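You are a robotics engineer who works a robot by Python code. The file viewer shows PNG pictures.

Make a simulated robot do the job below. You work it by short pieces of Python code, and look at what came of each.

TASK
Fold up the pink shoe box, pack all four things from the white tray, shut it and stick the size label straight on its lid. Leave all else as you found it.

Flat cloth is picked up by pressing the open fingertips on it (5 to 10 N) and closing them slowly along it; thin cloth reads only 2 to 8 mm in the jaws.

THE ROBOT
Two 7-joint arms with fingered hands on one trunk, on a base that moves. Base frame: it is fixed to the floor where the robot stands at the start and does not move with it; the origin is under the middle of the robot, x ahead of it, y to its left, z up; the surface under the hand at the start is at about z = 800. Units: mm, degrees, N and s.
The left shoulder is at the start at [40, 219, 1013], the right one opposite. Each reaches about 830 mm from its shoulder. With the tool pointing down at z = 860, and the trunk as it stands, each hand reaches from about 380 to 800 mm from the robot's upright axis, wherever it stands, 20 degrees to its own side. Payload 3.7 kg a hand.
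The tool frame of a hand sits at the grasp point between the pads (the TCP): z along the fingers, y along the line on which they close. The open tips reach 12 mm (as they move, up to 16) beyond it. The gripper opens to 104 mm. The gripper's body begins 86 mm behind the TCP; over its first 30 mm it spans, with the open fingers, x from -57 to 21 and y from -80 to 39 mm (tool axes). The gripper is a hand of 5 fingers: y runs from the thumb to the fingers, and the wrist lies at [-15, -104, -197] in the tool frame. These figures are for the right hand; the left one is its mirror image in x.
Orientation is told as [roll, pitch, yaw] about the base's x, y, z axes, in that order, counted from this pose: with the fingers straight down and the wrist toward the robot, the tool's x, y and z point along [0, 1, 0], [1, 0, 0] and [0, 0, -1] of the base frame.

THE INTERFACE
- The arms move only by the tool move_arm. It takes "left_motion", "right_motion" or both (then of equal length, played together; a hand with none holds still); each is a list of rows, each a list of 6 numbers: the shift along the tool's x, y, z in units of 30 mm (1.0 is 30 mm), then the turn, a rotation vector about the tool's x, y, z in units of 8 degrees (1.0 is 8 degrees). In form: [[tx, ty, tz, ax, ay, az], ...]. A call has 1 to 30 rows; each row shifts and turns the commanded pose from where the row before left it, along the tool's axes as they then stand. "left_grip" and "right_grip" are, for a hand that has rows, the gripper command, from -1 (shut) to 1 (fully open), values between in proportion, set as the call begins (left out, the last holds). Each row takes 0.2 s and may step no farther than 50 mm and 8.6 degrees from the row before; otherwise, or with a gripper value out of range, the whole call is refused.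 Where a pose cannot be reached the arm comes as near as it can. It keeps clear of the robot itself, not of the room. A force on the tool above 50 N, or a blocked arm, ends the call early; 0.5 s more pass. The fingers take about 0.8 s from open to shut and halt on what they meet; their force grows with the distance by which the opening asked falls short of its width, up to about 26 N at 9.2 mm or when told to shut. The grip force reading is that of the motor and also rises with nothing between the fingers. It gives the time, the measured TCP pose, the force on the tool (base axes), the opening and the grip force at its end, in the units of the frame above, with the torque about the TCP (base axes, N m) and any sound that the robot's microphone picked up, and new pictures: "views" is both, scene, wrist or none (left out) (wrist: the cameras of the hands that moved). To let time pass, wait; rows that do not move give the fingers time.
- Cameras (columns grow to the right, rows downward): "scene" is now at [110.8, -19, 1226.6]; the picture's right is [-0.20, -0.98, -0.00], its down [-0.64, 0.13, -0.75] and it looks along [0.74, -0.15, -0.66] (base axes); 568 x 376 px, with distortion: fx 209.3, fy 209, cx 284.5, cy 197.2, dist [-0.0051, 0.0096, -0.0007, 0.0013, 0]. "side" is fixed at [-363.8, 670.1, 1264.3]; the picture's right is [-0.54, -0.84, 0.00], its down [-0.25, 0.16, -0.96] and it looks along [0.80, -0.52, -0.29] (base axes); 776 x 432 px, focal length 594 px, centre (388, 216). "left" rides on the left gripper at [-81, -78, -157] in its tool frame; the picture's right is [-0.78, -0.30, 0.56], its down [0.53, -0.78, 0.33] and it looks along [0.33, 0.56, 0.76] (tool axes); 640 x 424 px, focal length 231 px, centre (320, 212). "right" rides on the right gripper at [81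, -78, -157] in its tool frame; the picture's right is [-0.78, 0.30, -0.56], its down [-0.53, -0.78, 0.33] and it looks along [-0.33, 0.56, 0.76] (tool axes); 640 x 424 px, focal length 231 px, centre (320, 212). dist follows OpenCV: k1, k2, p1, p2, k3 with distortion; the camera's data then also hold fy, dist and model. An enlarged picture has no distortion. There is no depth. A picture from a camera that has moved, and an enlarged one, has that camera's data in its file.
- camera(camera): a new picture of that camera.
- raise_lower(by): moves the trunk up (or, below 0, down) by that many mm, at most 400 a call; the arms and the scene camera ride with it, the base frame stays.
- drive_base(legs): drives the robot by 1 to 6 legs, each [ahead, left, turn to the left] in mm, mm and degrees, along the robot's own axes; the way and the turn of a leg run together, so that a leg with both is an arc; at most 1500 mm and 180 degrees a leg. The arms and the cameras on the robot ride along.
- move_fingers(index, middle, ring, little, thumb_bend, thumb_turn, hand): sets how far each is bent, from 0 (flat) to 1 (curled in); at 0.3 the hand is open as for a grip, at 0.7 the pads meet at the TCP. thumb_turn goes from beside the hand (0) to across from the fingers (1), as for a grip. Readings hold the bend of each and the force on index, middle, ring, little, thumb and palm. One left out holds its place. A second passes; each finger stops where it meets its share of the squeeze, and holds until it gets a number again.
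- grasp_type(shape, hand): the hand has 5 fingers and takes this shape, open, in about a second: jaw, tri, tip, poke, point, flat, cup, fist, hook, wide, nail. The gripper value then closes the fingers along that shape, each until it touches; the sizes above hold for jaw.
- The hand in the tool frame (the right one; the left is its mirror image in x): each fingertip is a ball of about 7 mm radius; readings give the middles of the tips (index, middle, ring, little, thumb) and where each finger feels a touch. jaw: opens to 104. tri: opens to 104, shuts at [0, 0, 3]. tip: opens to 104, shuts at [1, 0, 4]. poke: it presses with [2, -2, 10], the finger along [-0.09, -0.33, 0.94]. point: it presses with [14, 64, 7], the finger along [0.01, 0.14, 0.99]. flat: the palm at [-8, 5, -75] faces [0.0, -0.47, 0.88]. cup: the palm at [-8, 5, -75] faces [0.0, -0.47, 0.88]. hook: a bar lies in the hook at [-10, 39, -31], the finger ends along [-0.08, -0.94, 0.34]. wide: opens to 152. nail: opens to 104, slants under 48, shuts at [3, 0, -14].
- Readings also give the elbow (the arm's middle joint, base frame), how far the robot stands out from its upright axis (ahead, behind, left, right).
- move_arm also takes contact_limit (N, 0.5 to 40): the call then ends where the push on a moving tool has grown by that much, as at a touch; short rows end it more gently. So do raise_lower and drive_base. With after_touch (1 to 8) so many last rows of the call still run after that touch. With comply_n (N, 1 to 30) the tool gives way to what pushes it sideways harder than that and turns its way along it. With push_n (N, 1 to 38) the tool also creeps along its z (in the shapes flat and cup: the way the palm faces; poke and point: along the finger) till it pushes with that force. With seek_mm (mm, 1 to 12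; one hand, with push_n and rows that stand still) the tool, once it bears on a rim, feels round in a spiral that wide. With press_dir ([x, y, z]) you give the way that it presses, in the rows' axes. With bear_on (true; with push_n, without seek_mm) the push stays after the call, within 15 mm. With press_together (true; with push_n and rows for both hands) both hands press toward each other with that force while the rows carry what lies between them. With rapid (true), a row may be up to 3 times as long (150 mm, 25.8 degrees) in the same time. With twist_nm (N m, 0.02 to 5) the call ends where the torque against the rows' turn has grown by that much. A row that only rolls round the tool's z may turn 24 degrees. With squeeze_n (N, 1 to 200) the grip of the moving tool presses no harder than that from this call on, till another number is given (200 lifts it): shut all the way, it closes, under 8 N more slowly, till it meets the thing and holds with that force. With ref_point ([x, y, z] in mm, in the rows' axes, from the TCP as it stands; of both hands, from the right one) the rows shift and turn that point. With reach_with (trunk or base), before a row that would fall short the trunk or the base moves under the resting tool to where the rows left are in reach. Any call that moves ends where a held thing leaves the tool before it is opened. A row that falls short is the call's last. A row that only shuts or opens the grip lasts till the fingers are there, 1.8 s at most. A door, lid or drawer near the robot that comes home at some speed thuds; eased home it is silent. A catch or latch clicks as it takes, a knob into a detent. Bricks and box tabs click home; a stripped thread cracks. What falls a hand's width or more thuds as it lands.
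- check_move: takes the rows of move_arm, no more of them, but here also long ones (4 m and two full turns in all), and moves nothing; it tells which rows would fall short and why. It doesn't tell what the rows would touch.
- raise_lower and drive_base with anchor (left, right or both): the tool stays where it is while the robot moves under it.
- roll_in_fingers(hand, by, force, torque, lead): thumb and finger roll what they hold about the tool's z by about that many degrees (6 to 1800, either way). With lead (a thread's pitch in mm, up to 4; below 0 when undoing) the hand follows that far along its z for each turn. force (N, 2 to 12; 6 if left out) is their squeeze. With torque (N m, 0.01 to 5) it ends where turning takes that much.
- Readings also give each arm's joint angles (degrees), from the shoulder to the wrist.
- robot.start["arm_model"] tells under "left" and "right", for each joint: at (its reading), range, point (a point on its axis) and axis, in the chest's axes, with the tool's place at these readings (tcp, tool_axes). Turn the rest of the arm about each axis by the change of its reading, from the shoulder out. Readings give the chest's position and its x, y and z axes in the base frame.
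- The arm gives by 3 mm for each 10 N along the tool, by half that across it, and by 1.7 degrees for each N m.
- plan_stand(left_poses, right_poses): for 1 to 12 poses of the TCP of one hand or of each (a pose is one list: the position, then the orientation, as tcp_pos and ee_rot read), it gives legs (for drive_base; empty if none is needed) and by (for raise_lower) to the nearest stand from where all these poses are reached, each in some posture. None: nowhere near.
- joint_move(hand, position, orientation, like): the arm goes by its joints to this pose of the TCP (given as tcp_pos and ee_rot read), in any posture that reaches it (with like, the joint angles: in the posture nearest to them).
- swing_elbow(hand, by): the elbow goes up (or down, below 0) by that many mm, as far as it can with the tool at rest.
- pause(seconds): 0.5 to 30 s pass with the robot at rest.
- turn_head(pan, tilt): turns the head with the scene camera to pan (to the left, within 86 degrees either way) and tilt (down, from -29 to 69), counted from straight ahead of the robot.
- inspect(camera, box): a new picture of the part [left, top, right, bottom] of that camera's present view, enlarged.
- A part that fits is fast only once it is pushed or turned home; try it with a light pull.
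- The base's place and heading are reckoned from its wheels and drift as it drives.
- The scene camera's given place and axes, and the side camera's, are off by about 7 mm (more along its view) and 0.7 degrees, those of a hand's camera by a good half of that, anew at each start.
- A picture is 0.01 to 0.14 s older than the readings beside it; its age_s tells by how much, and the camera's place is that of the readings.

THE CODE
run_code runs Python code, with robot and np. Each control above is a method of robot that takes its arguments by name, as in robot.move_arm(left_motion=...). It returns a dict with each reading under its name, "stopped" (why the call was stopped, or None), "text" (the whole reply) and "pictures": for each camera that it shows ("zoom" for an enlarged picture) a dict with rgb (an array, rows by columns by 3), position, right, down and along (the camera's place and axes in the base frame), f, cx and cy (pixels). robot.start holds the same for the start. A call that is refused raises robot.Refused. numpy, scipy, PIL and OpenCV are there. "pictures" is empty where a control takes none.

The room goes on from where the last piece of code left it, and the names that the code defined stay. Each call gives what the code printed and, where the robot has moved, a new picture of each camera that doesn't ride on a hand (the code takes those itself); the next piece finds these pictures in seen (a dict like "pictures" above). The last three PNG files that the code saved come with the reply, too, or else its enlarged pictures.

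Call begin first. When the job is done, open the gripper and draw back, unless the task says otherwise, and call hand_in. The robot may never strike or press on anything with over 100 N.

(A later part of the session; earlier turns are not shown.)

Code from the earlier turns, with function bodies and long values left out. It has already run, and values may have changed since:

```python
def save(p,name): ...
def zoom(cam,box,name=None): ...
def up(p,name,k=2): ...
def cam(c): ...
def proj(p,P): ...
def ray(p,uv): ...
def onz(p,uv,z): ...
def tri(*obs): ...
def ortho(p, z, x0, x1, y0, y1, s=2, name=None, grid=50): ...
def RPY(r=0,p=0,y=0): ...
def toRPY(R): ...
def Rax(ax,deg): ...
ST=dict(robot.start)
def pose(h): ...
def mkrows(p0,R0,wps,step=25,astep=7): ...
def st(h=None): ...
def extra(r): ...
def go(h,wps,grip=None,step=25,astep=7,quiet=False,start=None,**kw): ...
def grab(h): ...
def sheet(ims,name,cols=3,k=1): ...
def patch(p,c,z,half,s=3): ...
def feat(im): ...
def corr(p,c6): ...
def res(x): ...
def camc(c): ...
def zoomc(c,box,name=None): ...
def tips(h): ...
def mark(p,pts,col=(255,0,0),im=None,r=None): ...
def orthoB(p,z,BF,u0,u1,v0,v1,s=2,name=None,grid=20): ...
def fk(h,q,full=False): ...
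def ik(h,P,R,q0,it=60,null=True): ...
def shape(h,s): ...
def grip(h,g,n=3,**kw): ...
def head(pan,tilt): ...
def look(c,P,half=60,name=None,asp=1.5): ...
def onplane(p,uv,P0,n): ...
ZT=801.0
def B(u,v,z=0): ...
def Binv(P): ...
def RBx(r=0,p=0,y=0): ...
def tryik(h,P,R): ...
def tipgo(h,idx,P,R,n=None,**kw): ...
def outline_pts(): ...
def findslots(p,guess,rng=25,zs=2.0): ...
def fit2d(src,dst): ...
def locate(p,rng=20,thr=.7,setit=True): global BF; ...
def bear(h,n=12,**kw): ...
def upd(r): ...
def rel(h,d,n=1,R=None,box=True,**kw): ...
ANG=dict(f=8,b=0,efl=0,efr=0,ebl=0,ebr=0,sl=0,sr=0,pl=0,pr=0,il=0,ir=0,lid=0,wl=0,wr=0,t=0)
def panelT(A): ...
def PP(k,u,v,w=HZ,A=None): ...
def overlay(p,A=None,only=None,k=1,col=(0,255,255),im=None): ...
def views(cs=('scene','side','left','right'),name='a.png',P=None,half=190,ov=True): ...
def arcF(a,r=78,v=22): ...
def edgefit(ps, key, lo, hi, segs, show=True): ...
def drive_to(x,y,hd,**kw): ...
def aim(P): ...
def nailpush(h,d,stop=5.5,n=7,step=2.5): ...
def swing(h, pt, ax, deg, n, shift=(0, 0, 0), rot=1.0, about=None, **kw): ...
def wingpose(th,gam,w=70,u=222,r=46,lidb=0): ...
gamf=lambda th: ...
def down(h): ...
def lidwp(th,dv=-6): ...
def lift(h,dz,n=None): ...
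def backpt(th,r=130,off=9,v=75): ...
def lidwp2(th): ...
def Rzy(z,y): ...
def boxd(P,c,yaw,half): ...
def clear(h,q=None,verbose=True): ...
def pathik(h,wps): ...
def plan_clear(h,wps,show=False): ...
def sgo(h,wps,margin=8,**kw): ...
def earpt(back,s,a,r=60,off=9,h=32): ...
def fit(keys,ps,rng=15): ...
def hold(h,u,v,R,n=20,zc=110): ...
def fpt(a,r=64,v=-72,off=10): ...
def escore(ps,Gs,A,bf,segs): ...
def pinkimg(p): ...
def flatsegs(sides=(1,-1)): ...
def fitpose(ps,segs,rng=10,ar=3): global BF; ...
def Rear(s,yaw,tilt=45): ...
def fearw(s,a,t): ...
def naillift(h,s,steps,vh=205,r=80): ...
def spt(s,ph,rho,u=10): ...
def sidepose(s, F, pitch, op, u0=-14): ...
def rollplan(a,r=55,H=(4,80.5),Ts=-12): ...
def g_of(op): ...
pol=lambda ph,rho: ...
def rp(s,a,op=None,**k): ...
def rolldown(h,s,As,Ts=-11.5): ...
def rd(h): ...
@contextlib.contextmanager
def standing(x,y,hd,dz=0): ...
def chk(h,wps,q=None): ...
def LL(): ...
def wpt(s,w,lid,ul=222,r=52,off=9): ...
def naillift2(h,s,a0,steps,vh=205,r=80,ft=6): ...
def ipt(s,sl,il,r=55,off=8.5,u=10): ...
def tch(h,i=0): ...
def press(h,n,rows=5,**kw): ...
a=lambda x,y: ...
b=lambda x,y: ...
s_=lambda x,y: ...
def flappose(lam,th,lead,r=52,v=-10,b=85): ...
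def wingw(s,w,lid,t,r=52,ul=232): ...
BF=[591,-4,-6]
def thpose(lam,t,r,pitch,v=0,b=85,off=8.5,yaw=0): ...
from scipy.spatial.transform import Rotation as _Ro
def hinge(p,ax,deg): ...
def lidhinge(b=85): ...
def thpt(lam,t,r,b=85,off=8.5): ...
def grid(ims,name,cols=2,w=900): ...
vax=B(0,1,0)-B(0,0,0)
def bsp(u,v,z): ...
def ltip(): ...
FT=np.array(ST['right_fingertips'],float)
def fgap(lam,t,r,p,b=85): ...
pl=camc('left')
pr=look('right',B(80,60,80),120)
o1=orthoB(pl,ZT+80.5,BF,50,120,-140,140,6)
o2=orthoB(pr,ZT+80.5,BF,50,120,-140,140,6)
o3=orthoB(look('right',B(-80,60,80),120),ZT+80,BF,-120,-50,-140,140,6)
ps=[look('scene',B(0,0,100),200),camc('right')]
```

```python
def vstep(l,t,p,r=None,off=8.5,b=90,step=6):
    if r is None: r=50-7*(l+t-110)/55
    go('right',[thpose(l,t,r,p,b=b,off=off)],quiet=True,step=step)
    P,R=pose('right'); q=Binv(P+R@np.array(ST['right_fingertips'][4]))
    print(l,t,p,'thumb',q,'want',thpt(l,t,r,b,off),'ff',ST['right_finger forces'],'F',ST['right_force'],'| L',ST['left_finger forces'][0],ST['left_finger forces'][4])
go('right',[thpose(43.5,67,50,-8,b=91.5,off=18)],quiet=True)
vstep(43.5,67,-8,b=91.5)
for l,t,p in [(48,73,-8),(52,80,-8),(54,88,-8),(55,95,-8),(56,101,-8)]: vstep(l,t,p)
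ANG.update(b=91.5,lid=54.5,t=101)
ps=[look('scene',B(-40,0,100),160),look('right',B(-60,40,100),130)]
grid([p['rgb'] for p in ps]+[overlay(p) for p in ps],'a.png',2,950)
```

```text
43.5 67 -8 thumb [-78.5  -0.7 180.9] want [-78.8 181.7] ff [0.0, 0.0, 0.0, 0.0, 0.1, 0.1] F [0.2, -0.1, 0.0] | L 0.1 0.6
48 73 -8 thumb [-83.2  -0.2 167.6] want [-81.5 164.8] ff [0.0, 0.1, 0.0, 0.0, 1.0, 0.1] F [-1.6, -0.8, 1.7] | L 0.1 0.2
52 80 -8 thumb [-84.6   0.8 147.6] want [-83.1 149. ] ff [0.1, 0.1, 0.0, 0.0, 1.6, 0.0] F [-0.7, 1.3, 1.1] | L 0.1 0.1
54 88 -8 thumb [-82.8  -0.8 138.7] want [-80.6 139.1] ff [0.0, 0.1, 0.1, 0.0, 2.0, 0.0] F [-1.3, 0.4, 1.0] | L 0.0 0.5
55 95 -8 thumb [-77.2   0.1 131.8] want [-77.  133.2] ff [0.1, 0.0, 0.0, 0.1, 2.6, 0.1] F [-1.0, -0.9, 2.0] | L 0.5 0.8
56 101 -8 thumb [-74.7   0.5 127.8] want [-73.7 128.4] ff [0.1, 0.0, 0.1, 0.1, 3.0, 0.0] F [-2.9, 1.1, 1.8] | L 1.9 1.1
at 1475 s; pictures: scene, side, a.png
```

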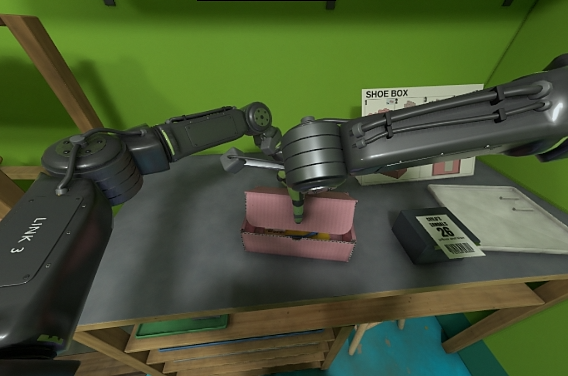

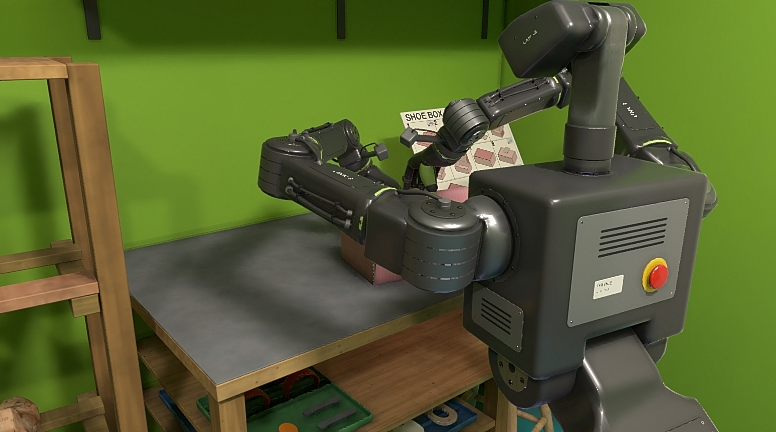

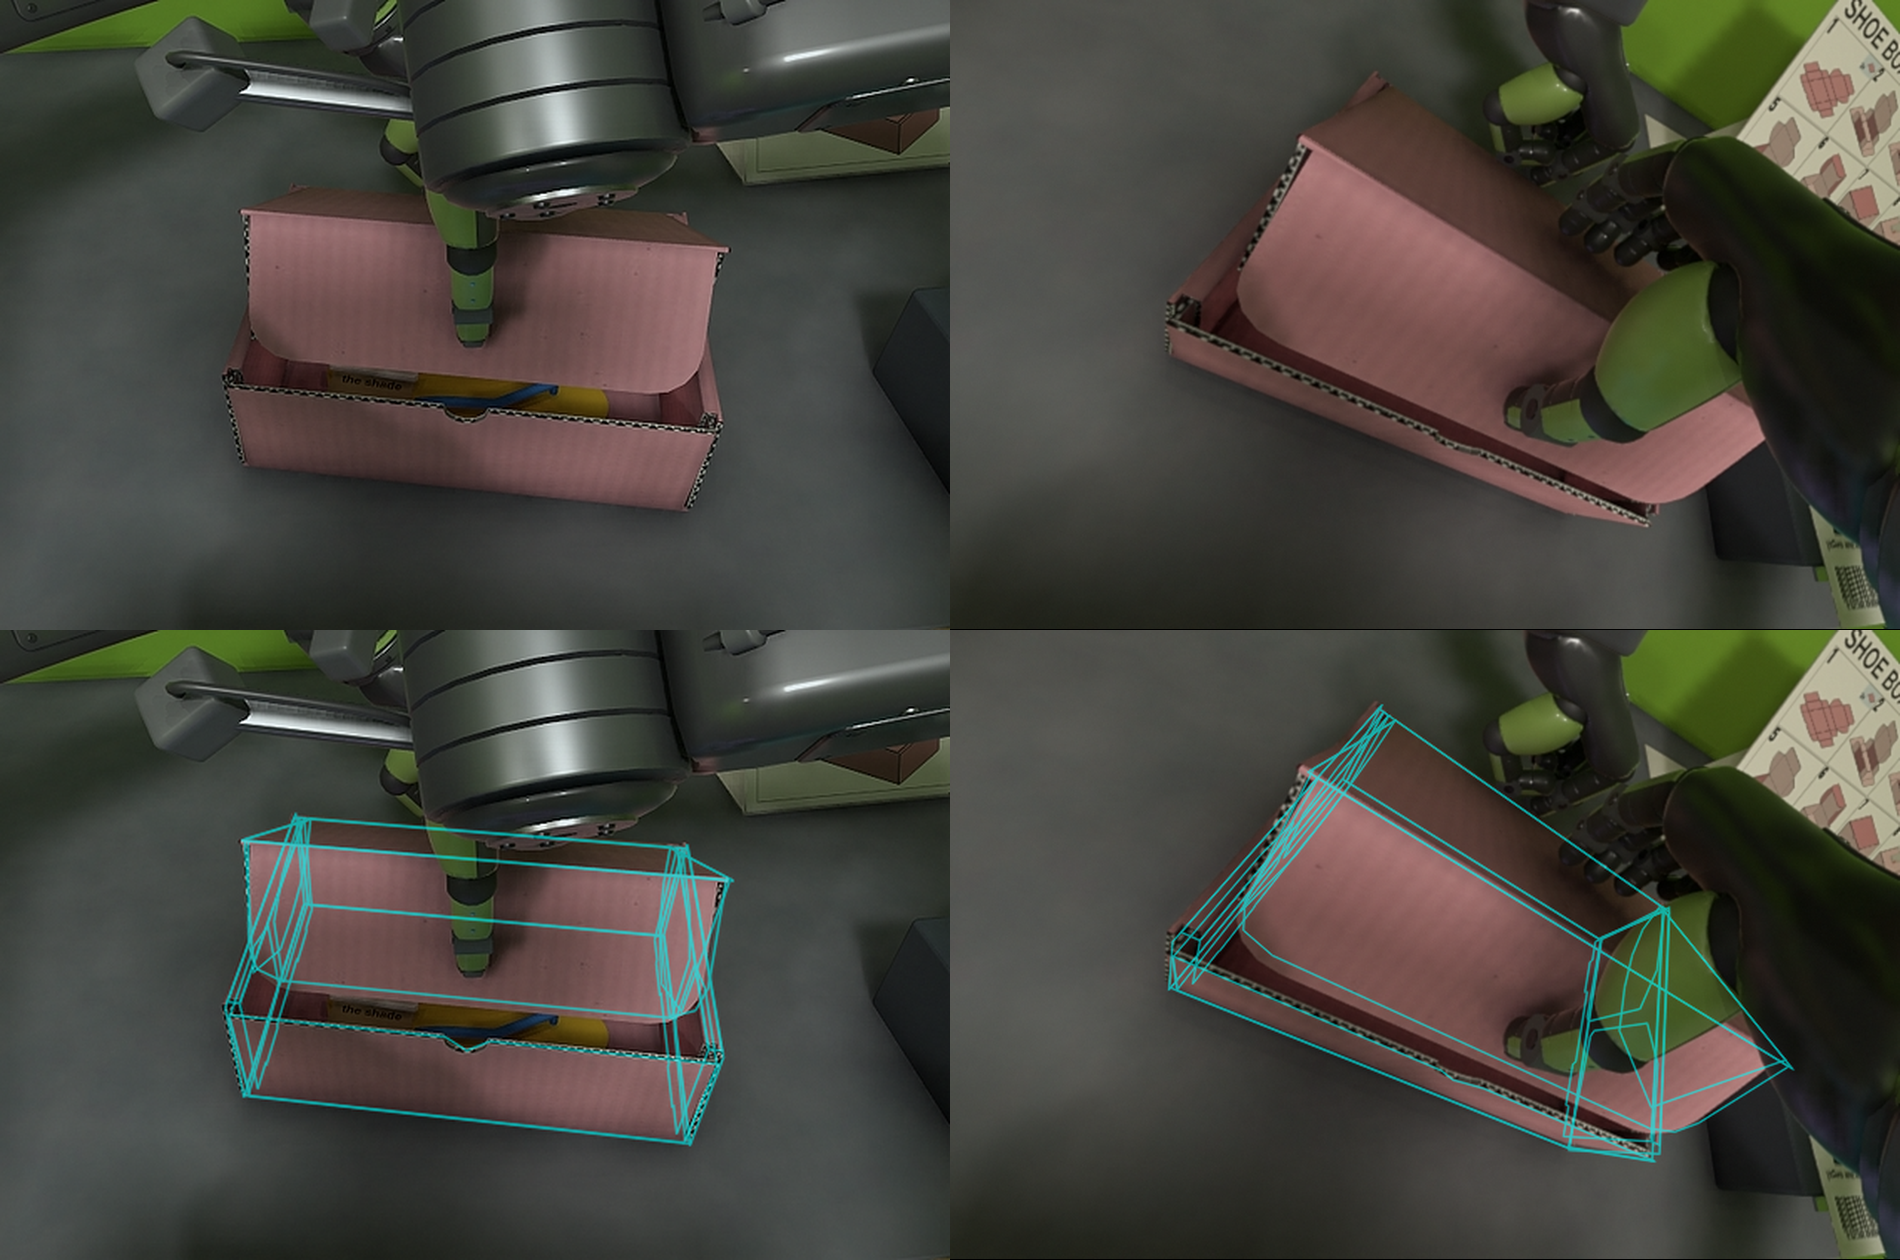

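```python
for l,t,p in [(60,102,-10),(63,102,-12),(66,102,-14),(69,101,-17)]: vstep(l,t,p,r=43.5,step=5)
ANG.update(b=90,lid=69,t=101)
ps=[look('scene',B(-40,0,100),160),look('right',B(-60,40,100),130)]
grid([p['rgb'] for p in ps]+[overlay(p) for p in ps],'a.png',2,950)
```

```text
60 102 -10 thumb [-76.7   1.7 118.1] want [-75.9 117.8] ff [0.1, 0.0, 0.0, 0.1, 3.0, 0.0] F [-2.9, -0.9, 1.5] | L 3.0 0.5
63 102 -12 thumb [-78.5  -1.7 110.7] want [-77.7 109.6] ff [0.3, 0.4, 0.0, 0.0, 2.9, 0.1] F [-1.2, 1.3, 2.3] | L 2.8 1.4
66 102 -14 thumb [-79.1  -1.2 100.1] want [-79.  101.4] ff [1.1, 1.2, 0.2, 0.0, 3.0, 0.1] F [-0.7, 0.1, 2.9] | L 2.0 0.0
69 101 -17 thumb [-82.6  -0.6  93.5] want [-80.7  93.3] ff [1.0, 1.3, 0.1, 0.1, 1.4, 0.1] F [-0.1, -0.5, 2.2] | L 0.5 0.1
at 1479 s; pictures: scene, side, a.png
```

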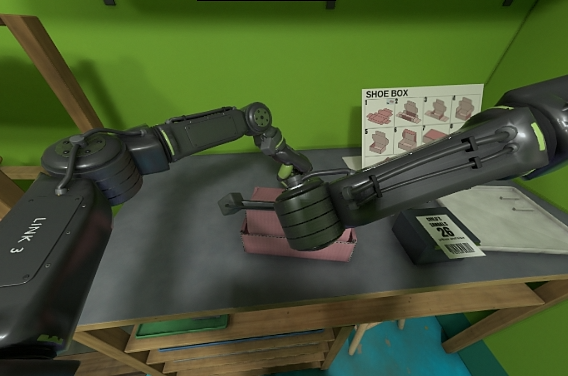

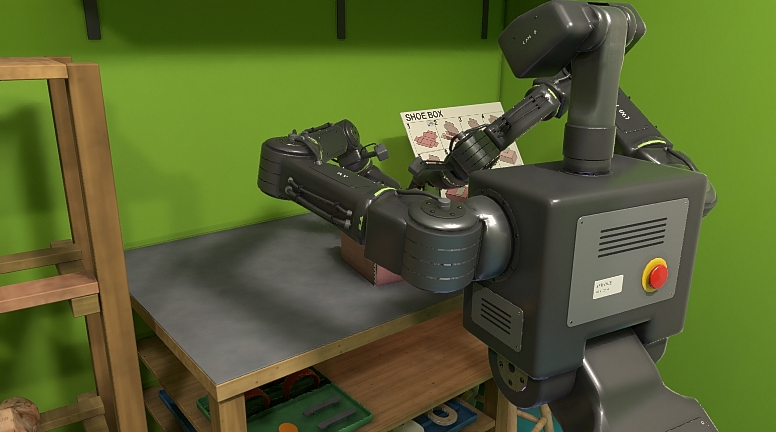

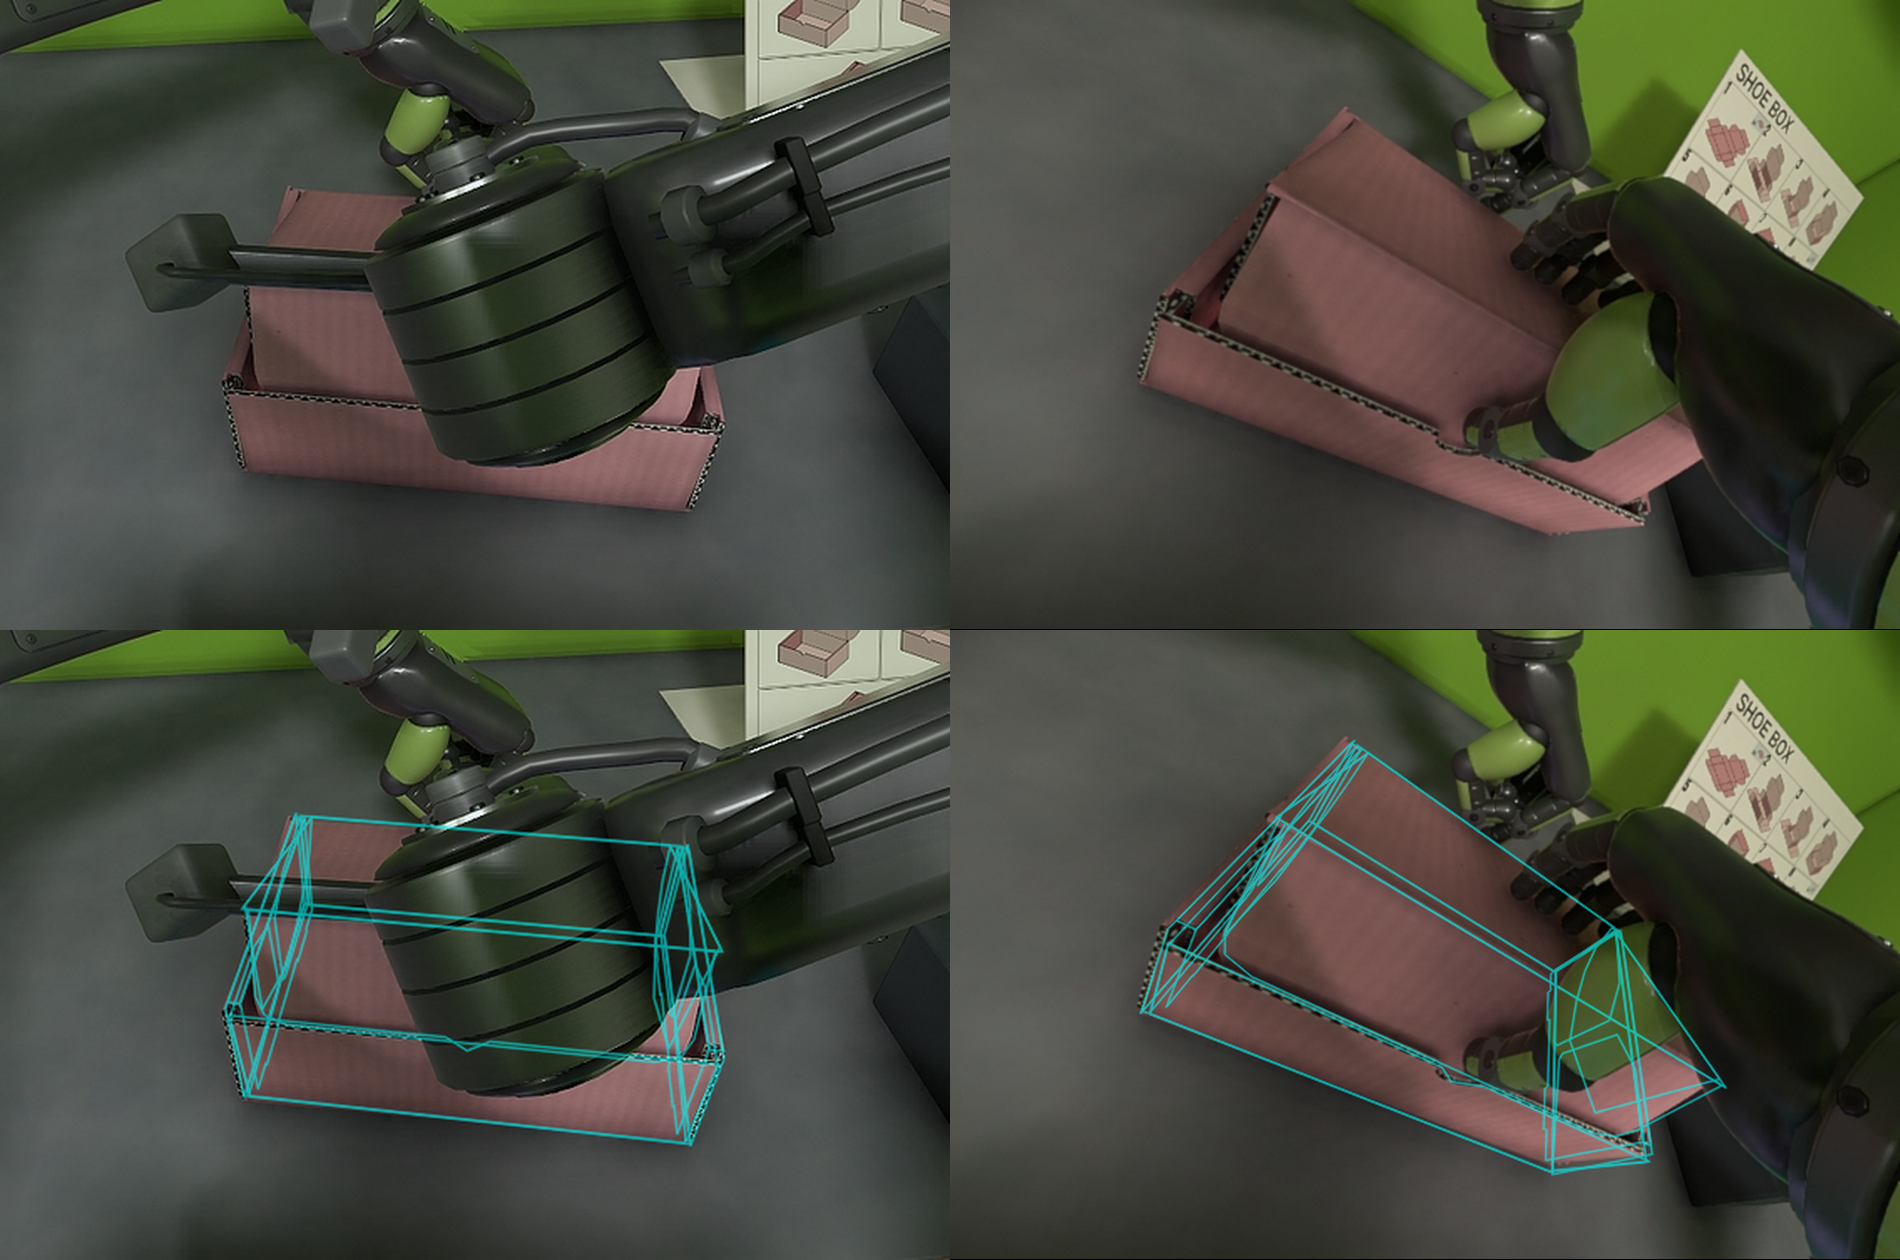

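```python
print(ST['right_bend'])
vstep(71,99,-18,r=42,step=5)
r=robot.move_fingers(thumb_bend=0.25,hand='right'); upd(r); rd('right'); print(ST['right_bend'],ST['right_fingertips'])
ps=[look('scene',B(-40,0,100),160),look('right',B(-60,40,100),130)]
grid([p['rgb'] for p in ps],'a.png',2,950)
```

```text
[0.45, 0.43, 0.48, 0.49, 0.43, 1.0]
71 99 -18 thumb [-83.2  -0.   88.7] want [-82.3  89.8] ff [0.9, 1.3, 0.4, 0.0, 0.4, 0.1] F [0.7, -1.3, 2.6] | L 0.1 0.0
92.0 [ -1.7 -10.8 115.4] [-104.7   -4.5   86.4] [0.6, -0.2, 1.7] [1.1, 0.5, 0.6, 0.1, 0.0, 0.0]
[0.44, 0.43, 0.47, 0.49, 0.3, 0.99] [[6.0, 41.0, 3.7], [-10.9, 42.5, 2.9], [-27.9, 36.7, 1.8], [-43.0, 36.8, -11.6], [-4.3, -64.4, -1.4]]
at 1481 s; pictures: scene, side, a.png
```

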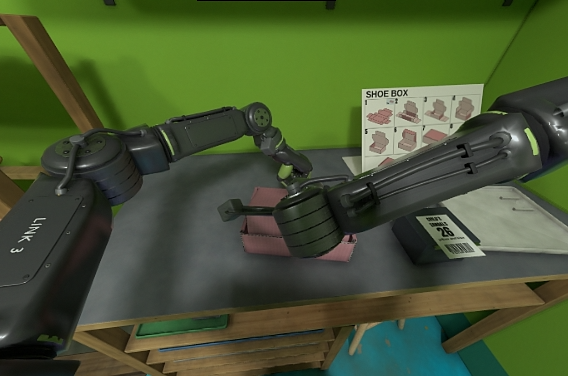

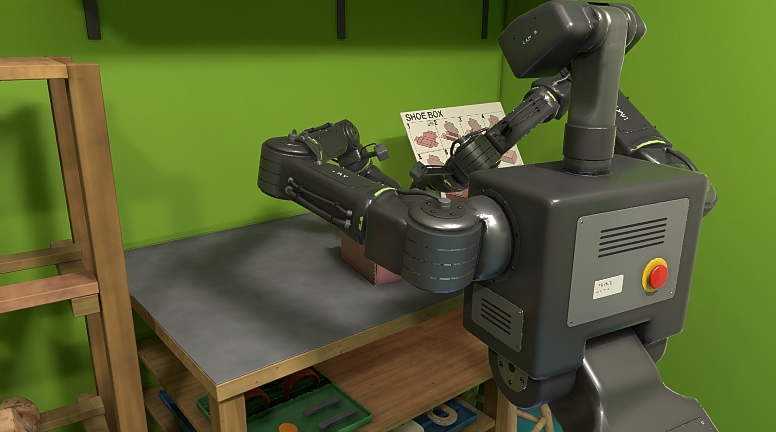

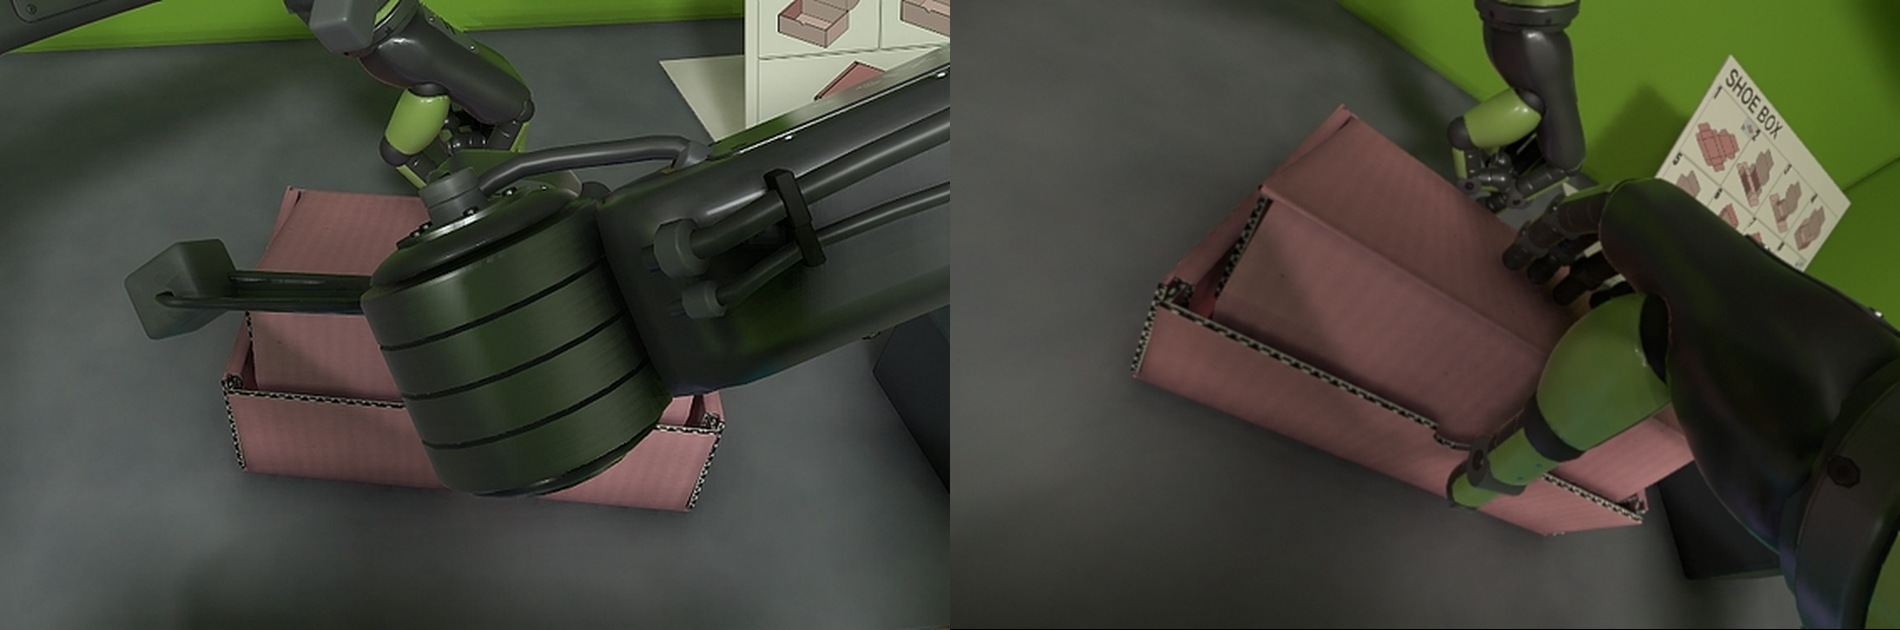

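```python
ft=np.array(ST['right_fingertips'][1],float)
def fpose(u,z,p,v=-10.5):
    R=RBx(0,p,0); return (B(u,v,z)-R@ft,R)
for u,z,p in [(-4,108,-17),(-6,101,-15),(-8,95,-14),(-9,91,-13),(-9.5,88,-12)]:
    go('right',[fpose(u,z,p)],quiet=True,step=5); rd('right')
    if ST.get('text') and 'ound' in ST['text']: print([l for l in ST['text'].split('\n') if 'ound' in l])
    if sum(ST['right_finger forces'])>9: break
ps=[look('scene',B(-20,0,80),160),look('right',B(-40,60,80),130),camc('left')]
grid([p['rgb'] for p in ps],'a.png',2,950)
```

```text
91.9 [ -3.1 -10.2 108.4] [-106.9   -3.6   81.2] [1.4, -0.5, 1.9] [0.9, 2.2, 0.2, 0.0, 0.1, 0.0]
91.1 [ -6.8  -9.5 100.4] [-111.7   -3.1   77.6] [0.8, -1.1, 2.7] [0.1, 2.2, 0.0, 0.0, 0.0, 0.0]
91.7 [ -5.7 -10.8  91.7] [-112.2   -3.9   71.3] [0.9, 0.4, 2.2] [0.3, 2.4, 0.1, 0.0, 0.1, 0.0]
92.1 [ -6.4 -11.5  91.5] [-113.2   -4.8   72.4] [0.4, 0.5, 2.1] [0.3, 2.2, 0.1, 0.1, 0.0, 0.1]
91.4 [ -8.4 -11.   86.4] [-115.8   -4.2   70.7] [0.0, -0.5, 1.6] [0.1, 1.7, 0.1, 0.1, 0.2, 0.1]
at 1484 s; pictures: scene, side, a.png
```

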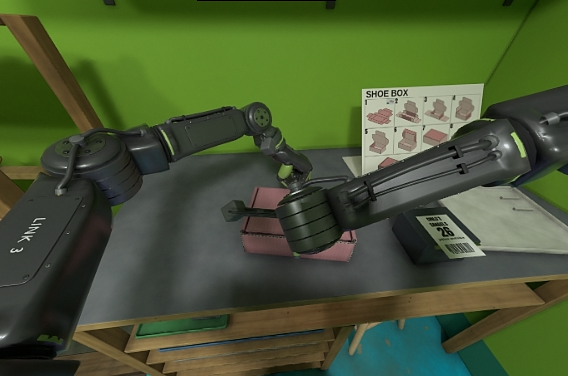

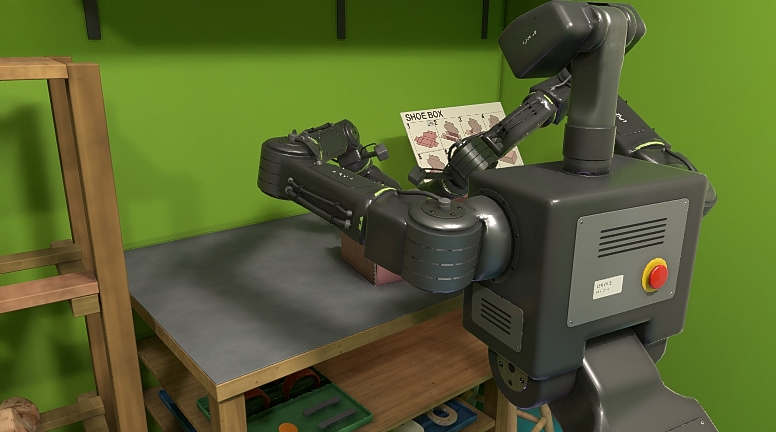

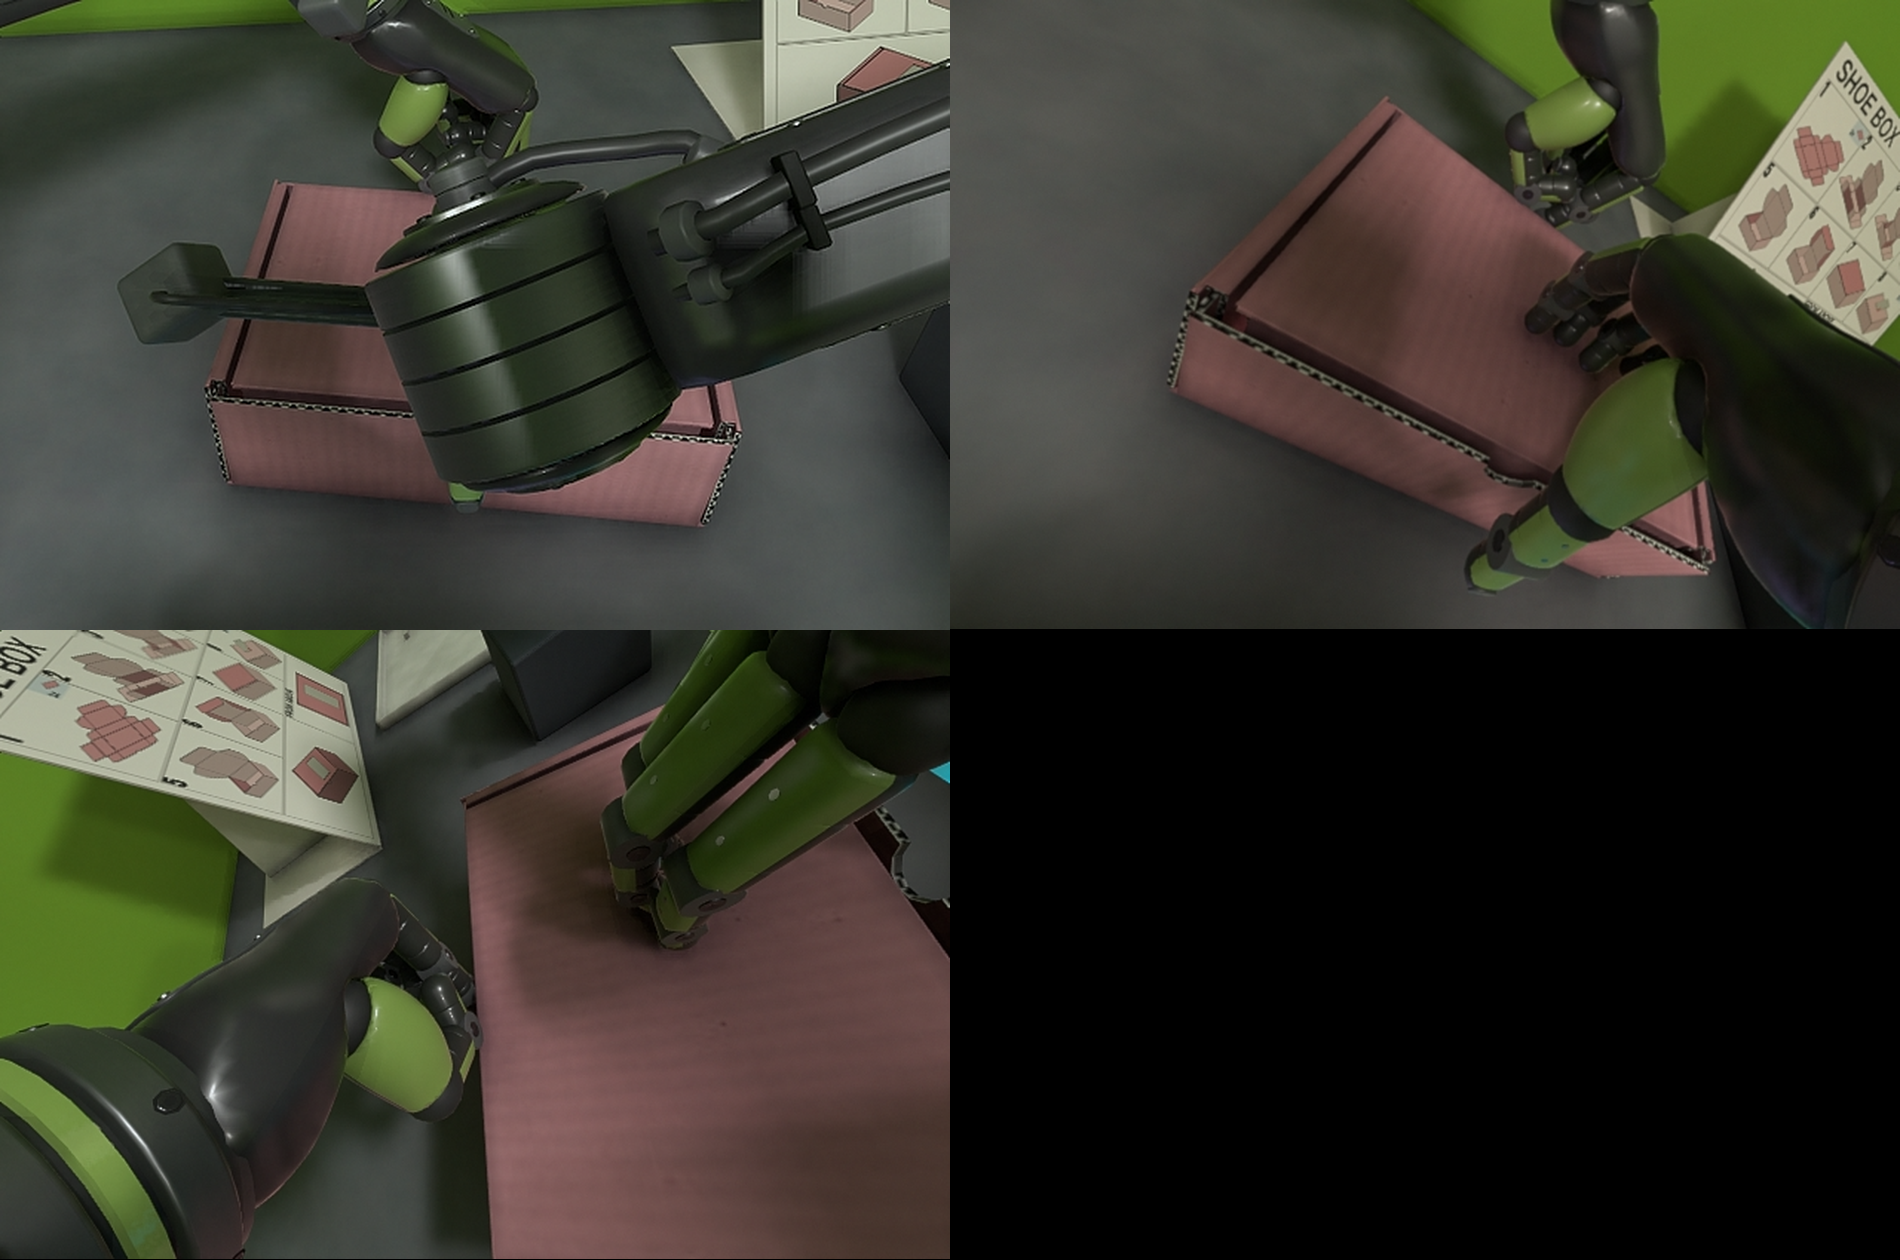

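```python
for z in (85.5,83.5,82):
    go('right',[fpose(-9.5,z,-12)],quiet=True,step=3); rd('right')
    if sum(ST['right_finger forces'])>4.5: break
upd(robot.pause(seconds=20)); rd('right')
```

```text
91.4 [ -8.3 -10.3  85. ] [-114.5   -3.5   68. ] [0.8, -0.9, 1.7] [0.0, 2.0, 0.0, 0.0, 0.1, 0.1]
91.4 [ -8.9 -10.3  86.2] [-114.5   -3.7   67. ] [-0.9, -0.2, 5.3] [0.2, 4.9, 0.0, 0.1, 0.0, 0.0]
91.4 [-7.8 -9.3 85.3] [-113.3   -2.5   65.5] [-0.9, -0.9, 5.5] [1.0, 5.3, 0.0, 0.0, 0.0, 0.0]
at 1505 s; pictures: scene, side
```

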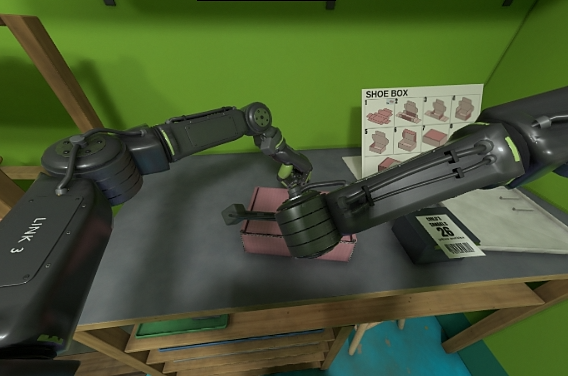

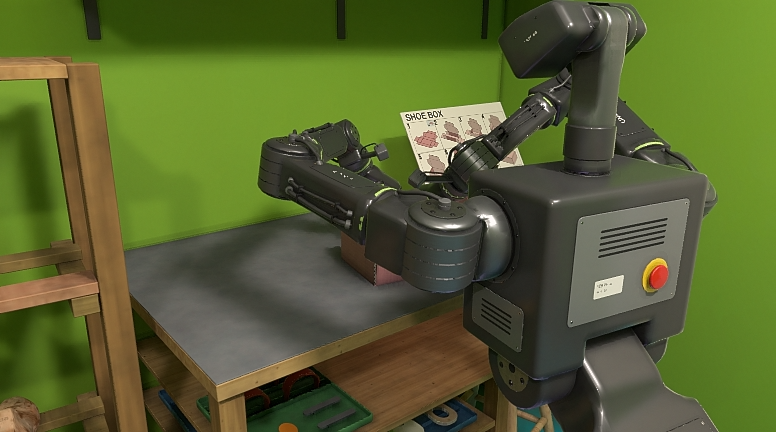

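```python
for z in (89,93,100):
    go('right',[fpose(-9.5,z,-12)],quiet=True,step=4); rd('right')
go('right',[fpose(-15,150,-12)],quiet=True)
upd(robot.pause(seconds=3))
ps=[look('scene',B(-20,0,80),160),look('right',B(-40,60,80),130),camc('left'),look('side',B(0,60,60),130)]
grid([p['rgb'] for p in ps],'a.png',2,950)
```

```text
R [548.4  -8.9 880.3] [  0.  -11.2  -6.6] F [ 0.5 -0.3  0.5] op 91.3 ff [0.  0.1 0.  0.1 0.1 0. ] J [ 120   13 -107  124   64  -85  116]
   err [1.8 1.8 3.7] 0.8
91.3 [-10.5 -12.4  83.5] [-116.7   -6.1   68.2] [0.5, -0.3, 0.5] [0.0, 0.1, 0.0, 0.1, 0.1, 0.0]
89.2 [ -8.7 -10.   94.6] [-112.2   -2.4   76.2] [-0.5, 0.3, -0.6] [0.0, 0.0, 0.0, 0.0, 0.0, 0.1]
89.2 [-10.7 -11.6  96.3] [-114.3   -3.9   79.2] [0.1, -0.6, 0.0] [0.0, 0.1, 0.0, 0.1, 0.1, 0.1]
at 1512 s; pictures: scene, side, a.png
```

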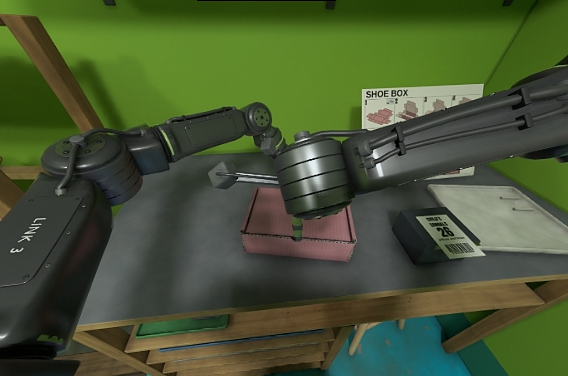

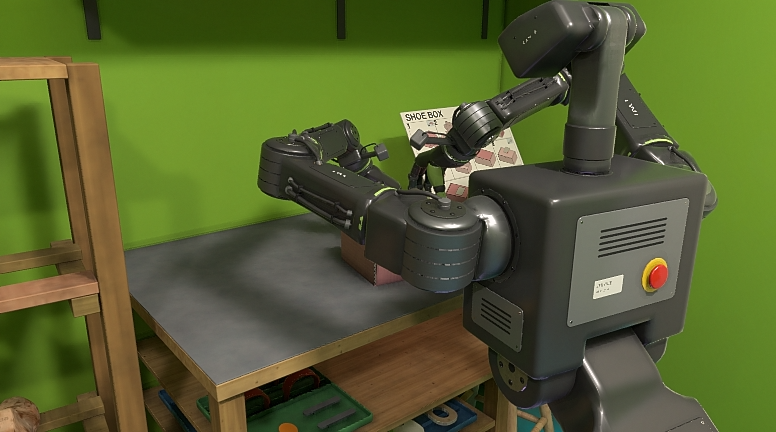

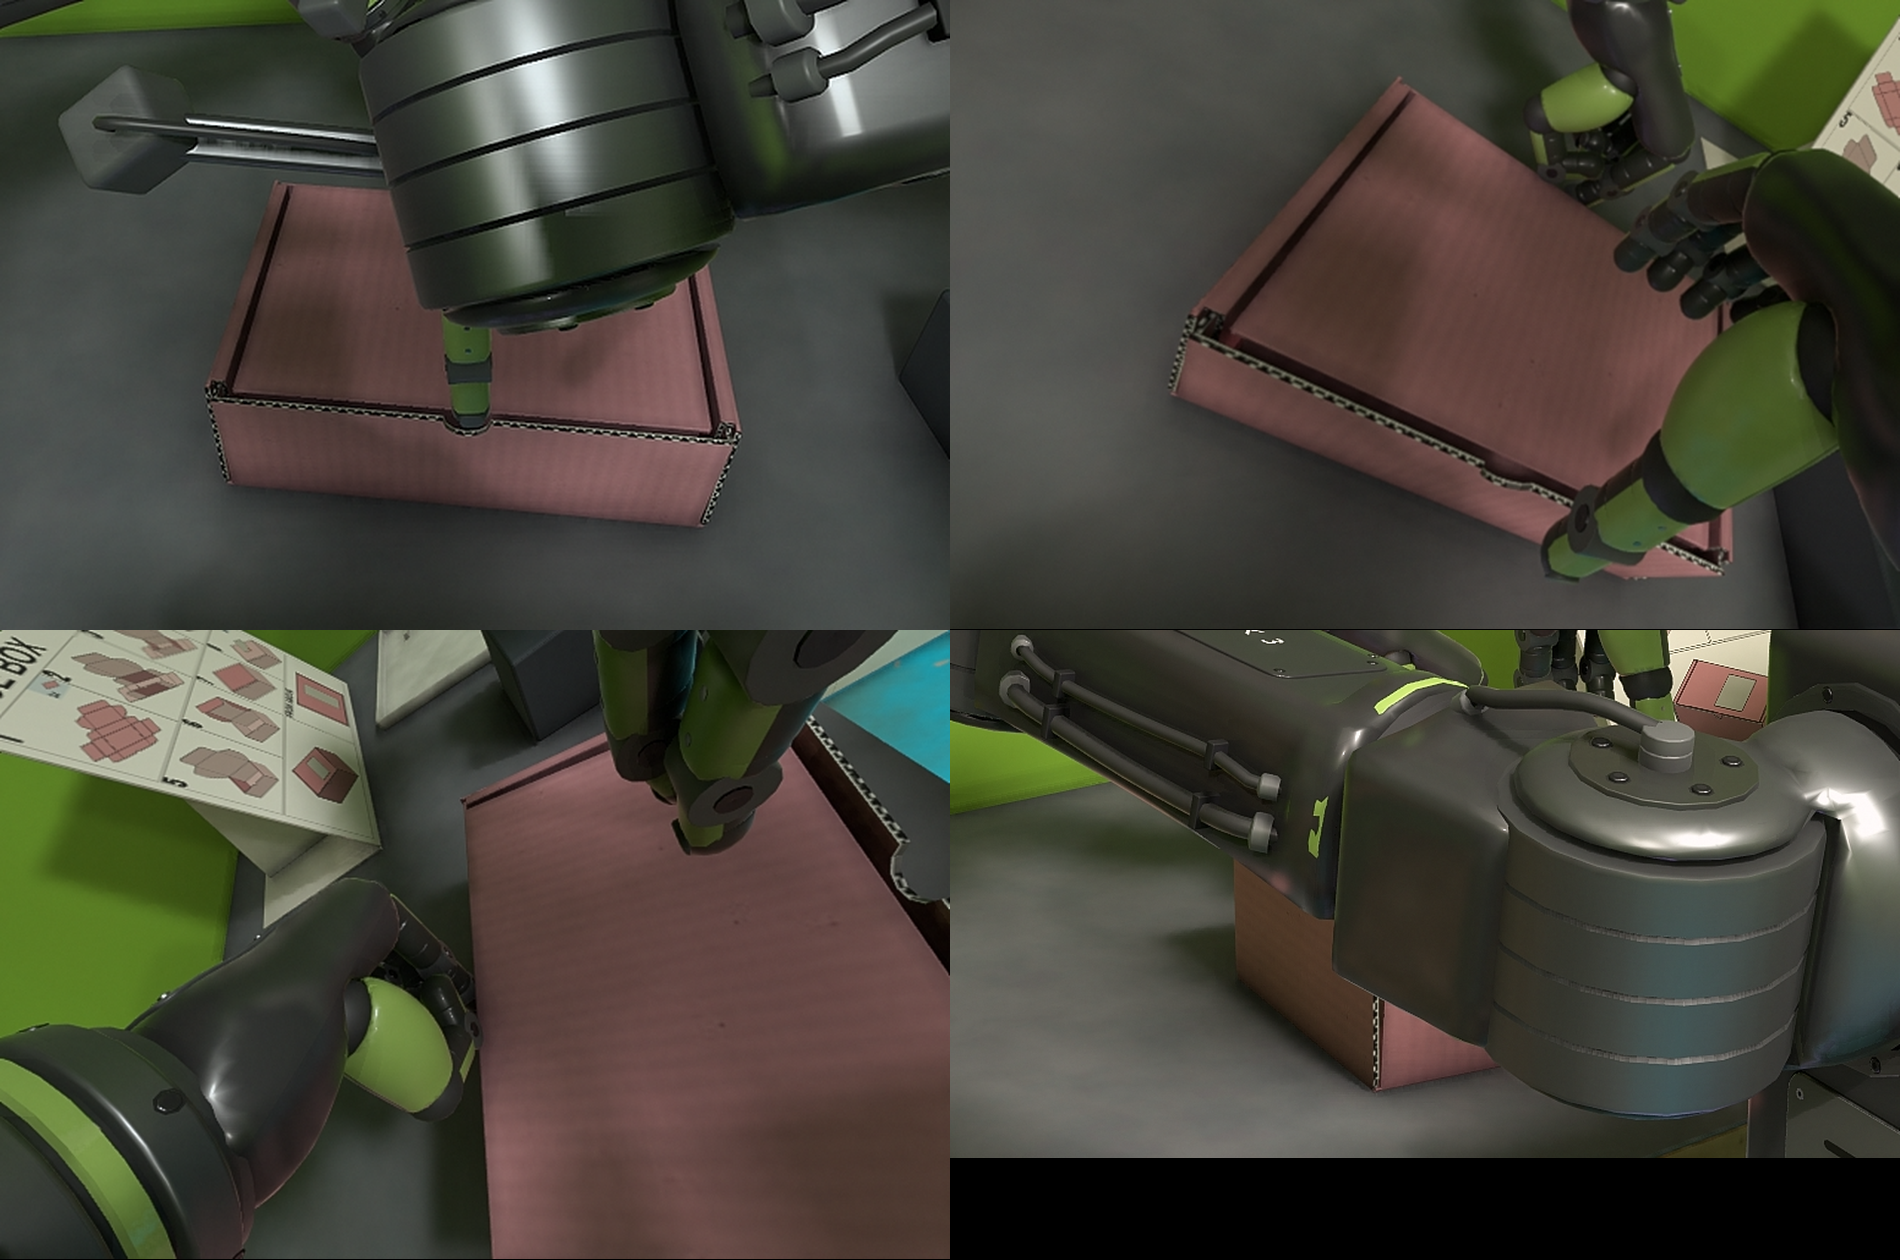

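```python
go('right',[(B(-90,-40,170),RBx(0,-5,30))],quiet=True)
shape('right','jaw'); grip('right',1,3); shape('right','poke')
tr=np.array(ST['right_fingertips'][0],float); print(tr,ST['right_fingertips'])
Rf=_Ro.from_rotvec(np.radians(-5)*vax).as_matrix()@RBx(0,0,78)
def fwp(u,v,z): return (B(u,v,z)-Rf@tr,Rf)
chk('right',[('a',fwp(-115,-10,140)),('b',fwp(-105,10,60)),('c',fwp(-85,10,60))])
sgo('right',[fwp(-115,-10,140),fwp(-105,14,60)])
def rtip():
    P,R=pose('right'); return Binv(P+R@np.array(ST['right_fingertips'][0]))
for u in (-96,-92,-89,-87,-85,-83):
    go('right',[fwp(u,14,60)],quiet=True,step=3); print(rtip(),ST['right_finger forces'],ST['right_force'],ST['left_finger forces'])
    if max(ST['right_finger forces'])>5: break
ps=[look('scene',B(-20,0,80),160),look('right',B(-60,0,80),130),camc('left')]
grid([p['rgb'] for p in ps],'a.png',2,950)
```

```text
[1.9 4.1 3.6] [[1.9, 4.1, 3.6], [-9.6, -3.2, -41.7], [-24.6, -6.8, -50.2], [-38.6, -9.3, -56.0], [10.1, 0.8, -38.6]]
  a [ 98  36 -72 122  95 -69  12] 0.0 0.0 sh-wr 333 (141, 'upper', 'disp')
  b [ 84  32 -74 123  80 -68  13] 0.0 0.0 sh-wr 329 (75, 'upper', 'disp')
  c [ 82  31 -71 118  80 -69   9] 0.0 0.0 sh-wr 347 (65, 'upper', 'disp')
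[-97.5   8.2  61.1] [0.0, 0.0, 0.0, 0.0, 0.0, 0.1] [-0.3, -0.7, 0.1] [0.0, 0.1, 0.0, 0.0, 0.1, 0.1]
[-94.8   8.7  59.7] [0.1, 0.1, 0.0, 0.0, 0.0, 0.0] [-0.3, 0.1, 0.6] [0.0, 0.0, 0.1, 0.0, 0.1, 0.0]
[-91.7   9.2  61.9] [1.4, 0.0, 0.0, 0.0, 0.0, 0.0] [-1.8, -0.1, -0.5] [0.8, 0.0, 0.1, 0.1, 0.0, 0.0]
[-88.3   8.1  60.4] [2.8, 0.1, 0.1, 0.0, 0.0, 0.1] [-3.1, 0.3, 0.5] [2.4, 0.0, 0.1, 0.1, 0.0, 0.0]
[-86.5  10.3  61.3] [2.8, 0.1, 0.1, 0.0, 0.0, 0.0] [-2.8, -1.3, 0.2] [2.7, 0.1, 0.0, 0.0, 0.0, 0.1]
[-83.3  11.3  60.2] [3.5, 0.1, 0.0, 0.0, 0.1, 0.1] [-3.9, 0.7, 0.2] [3.4, 0.0, 0.0, 0.0, 0.1, 0.1]
at 1524 s; pictures: scene, side, a.png
```

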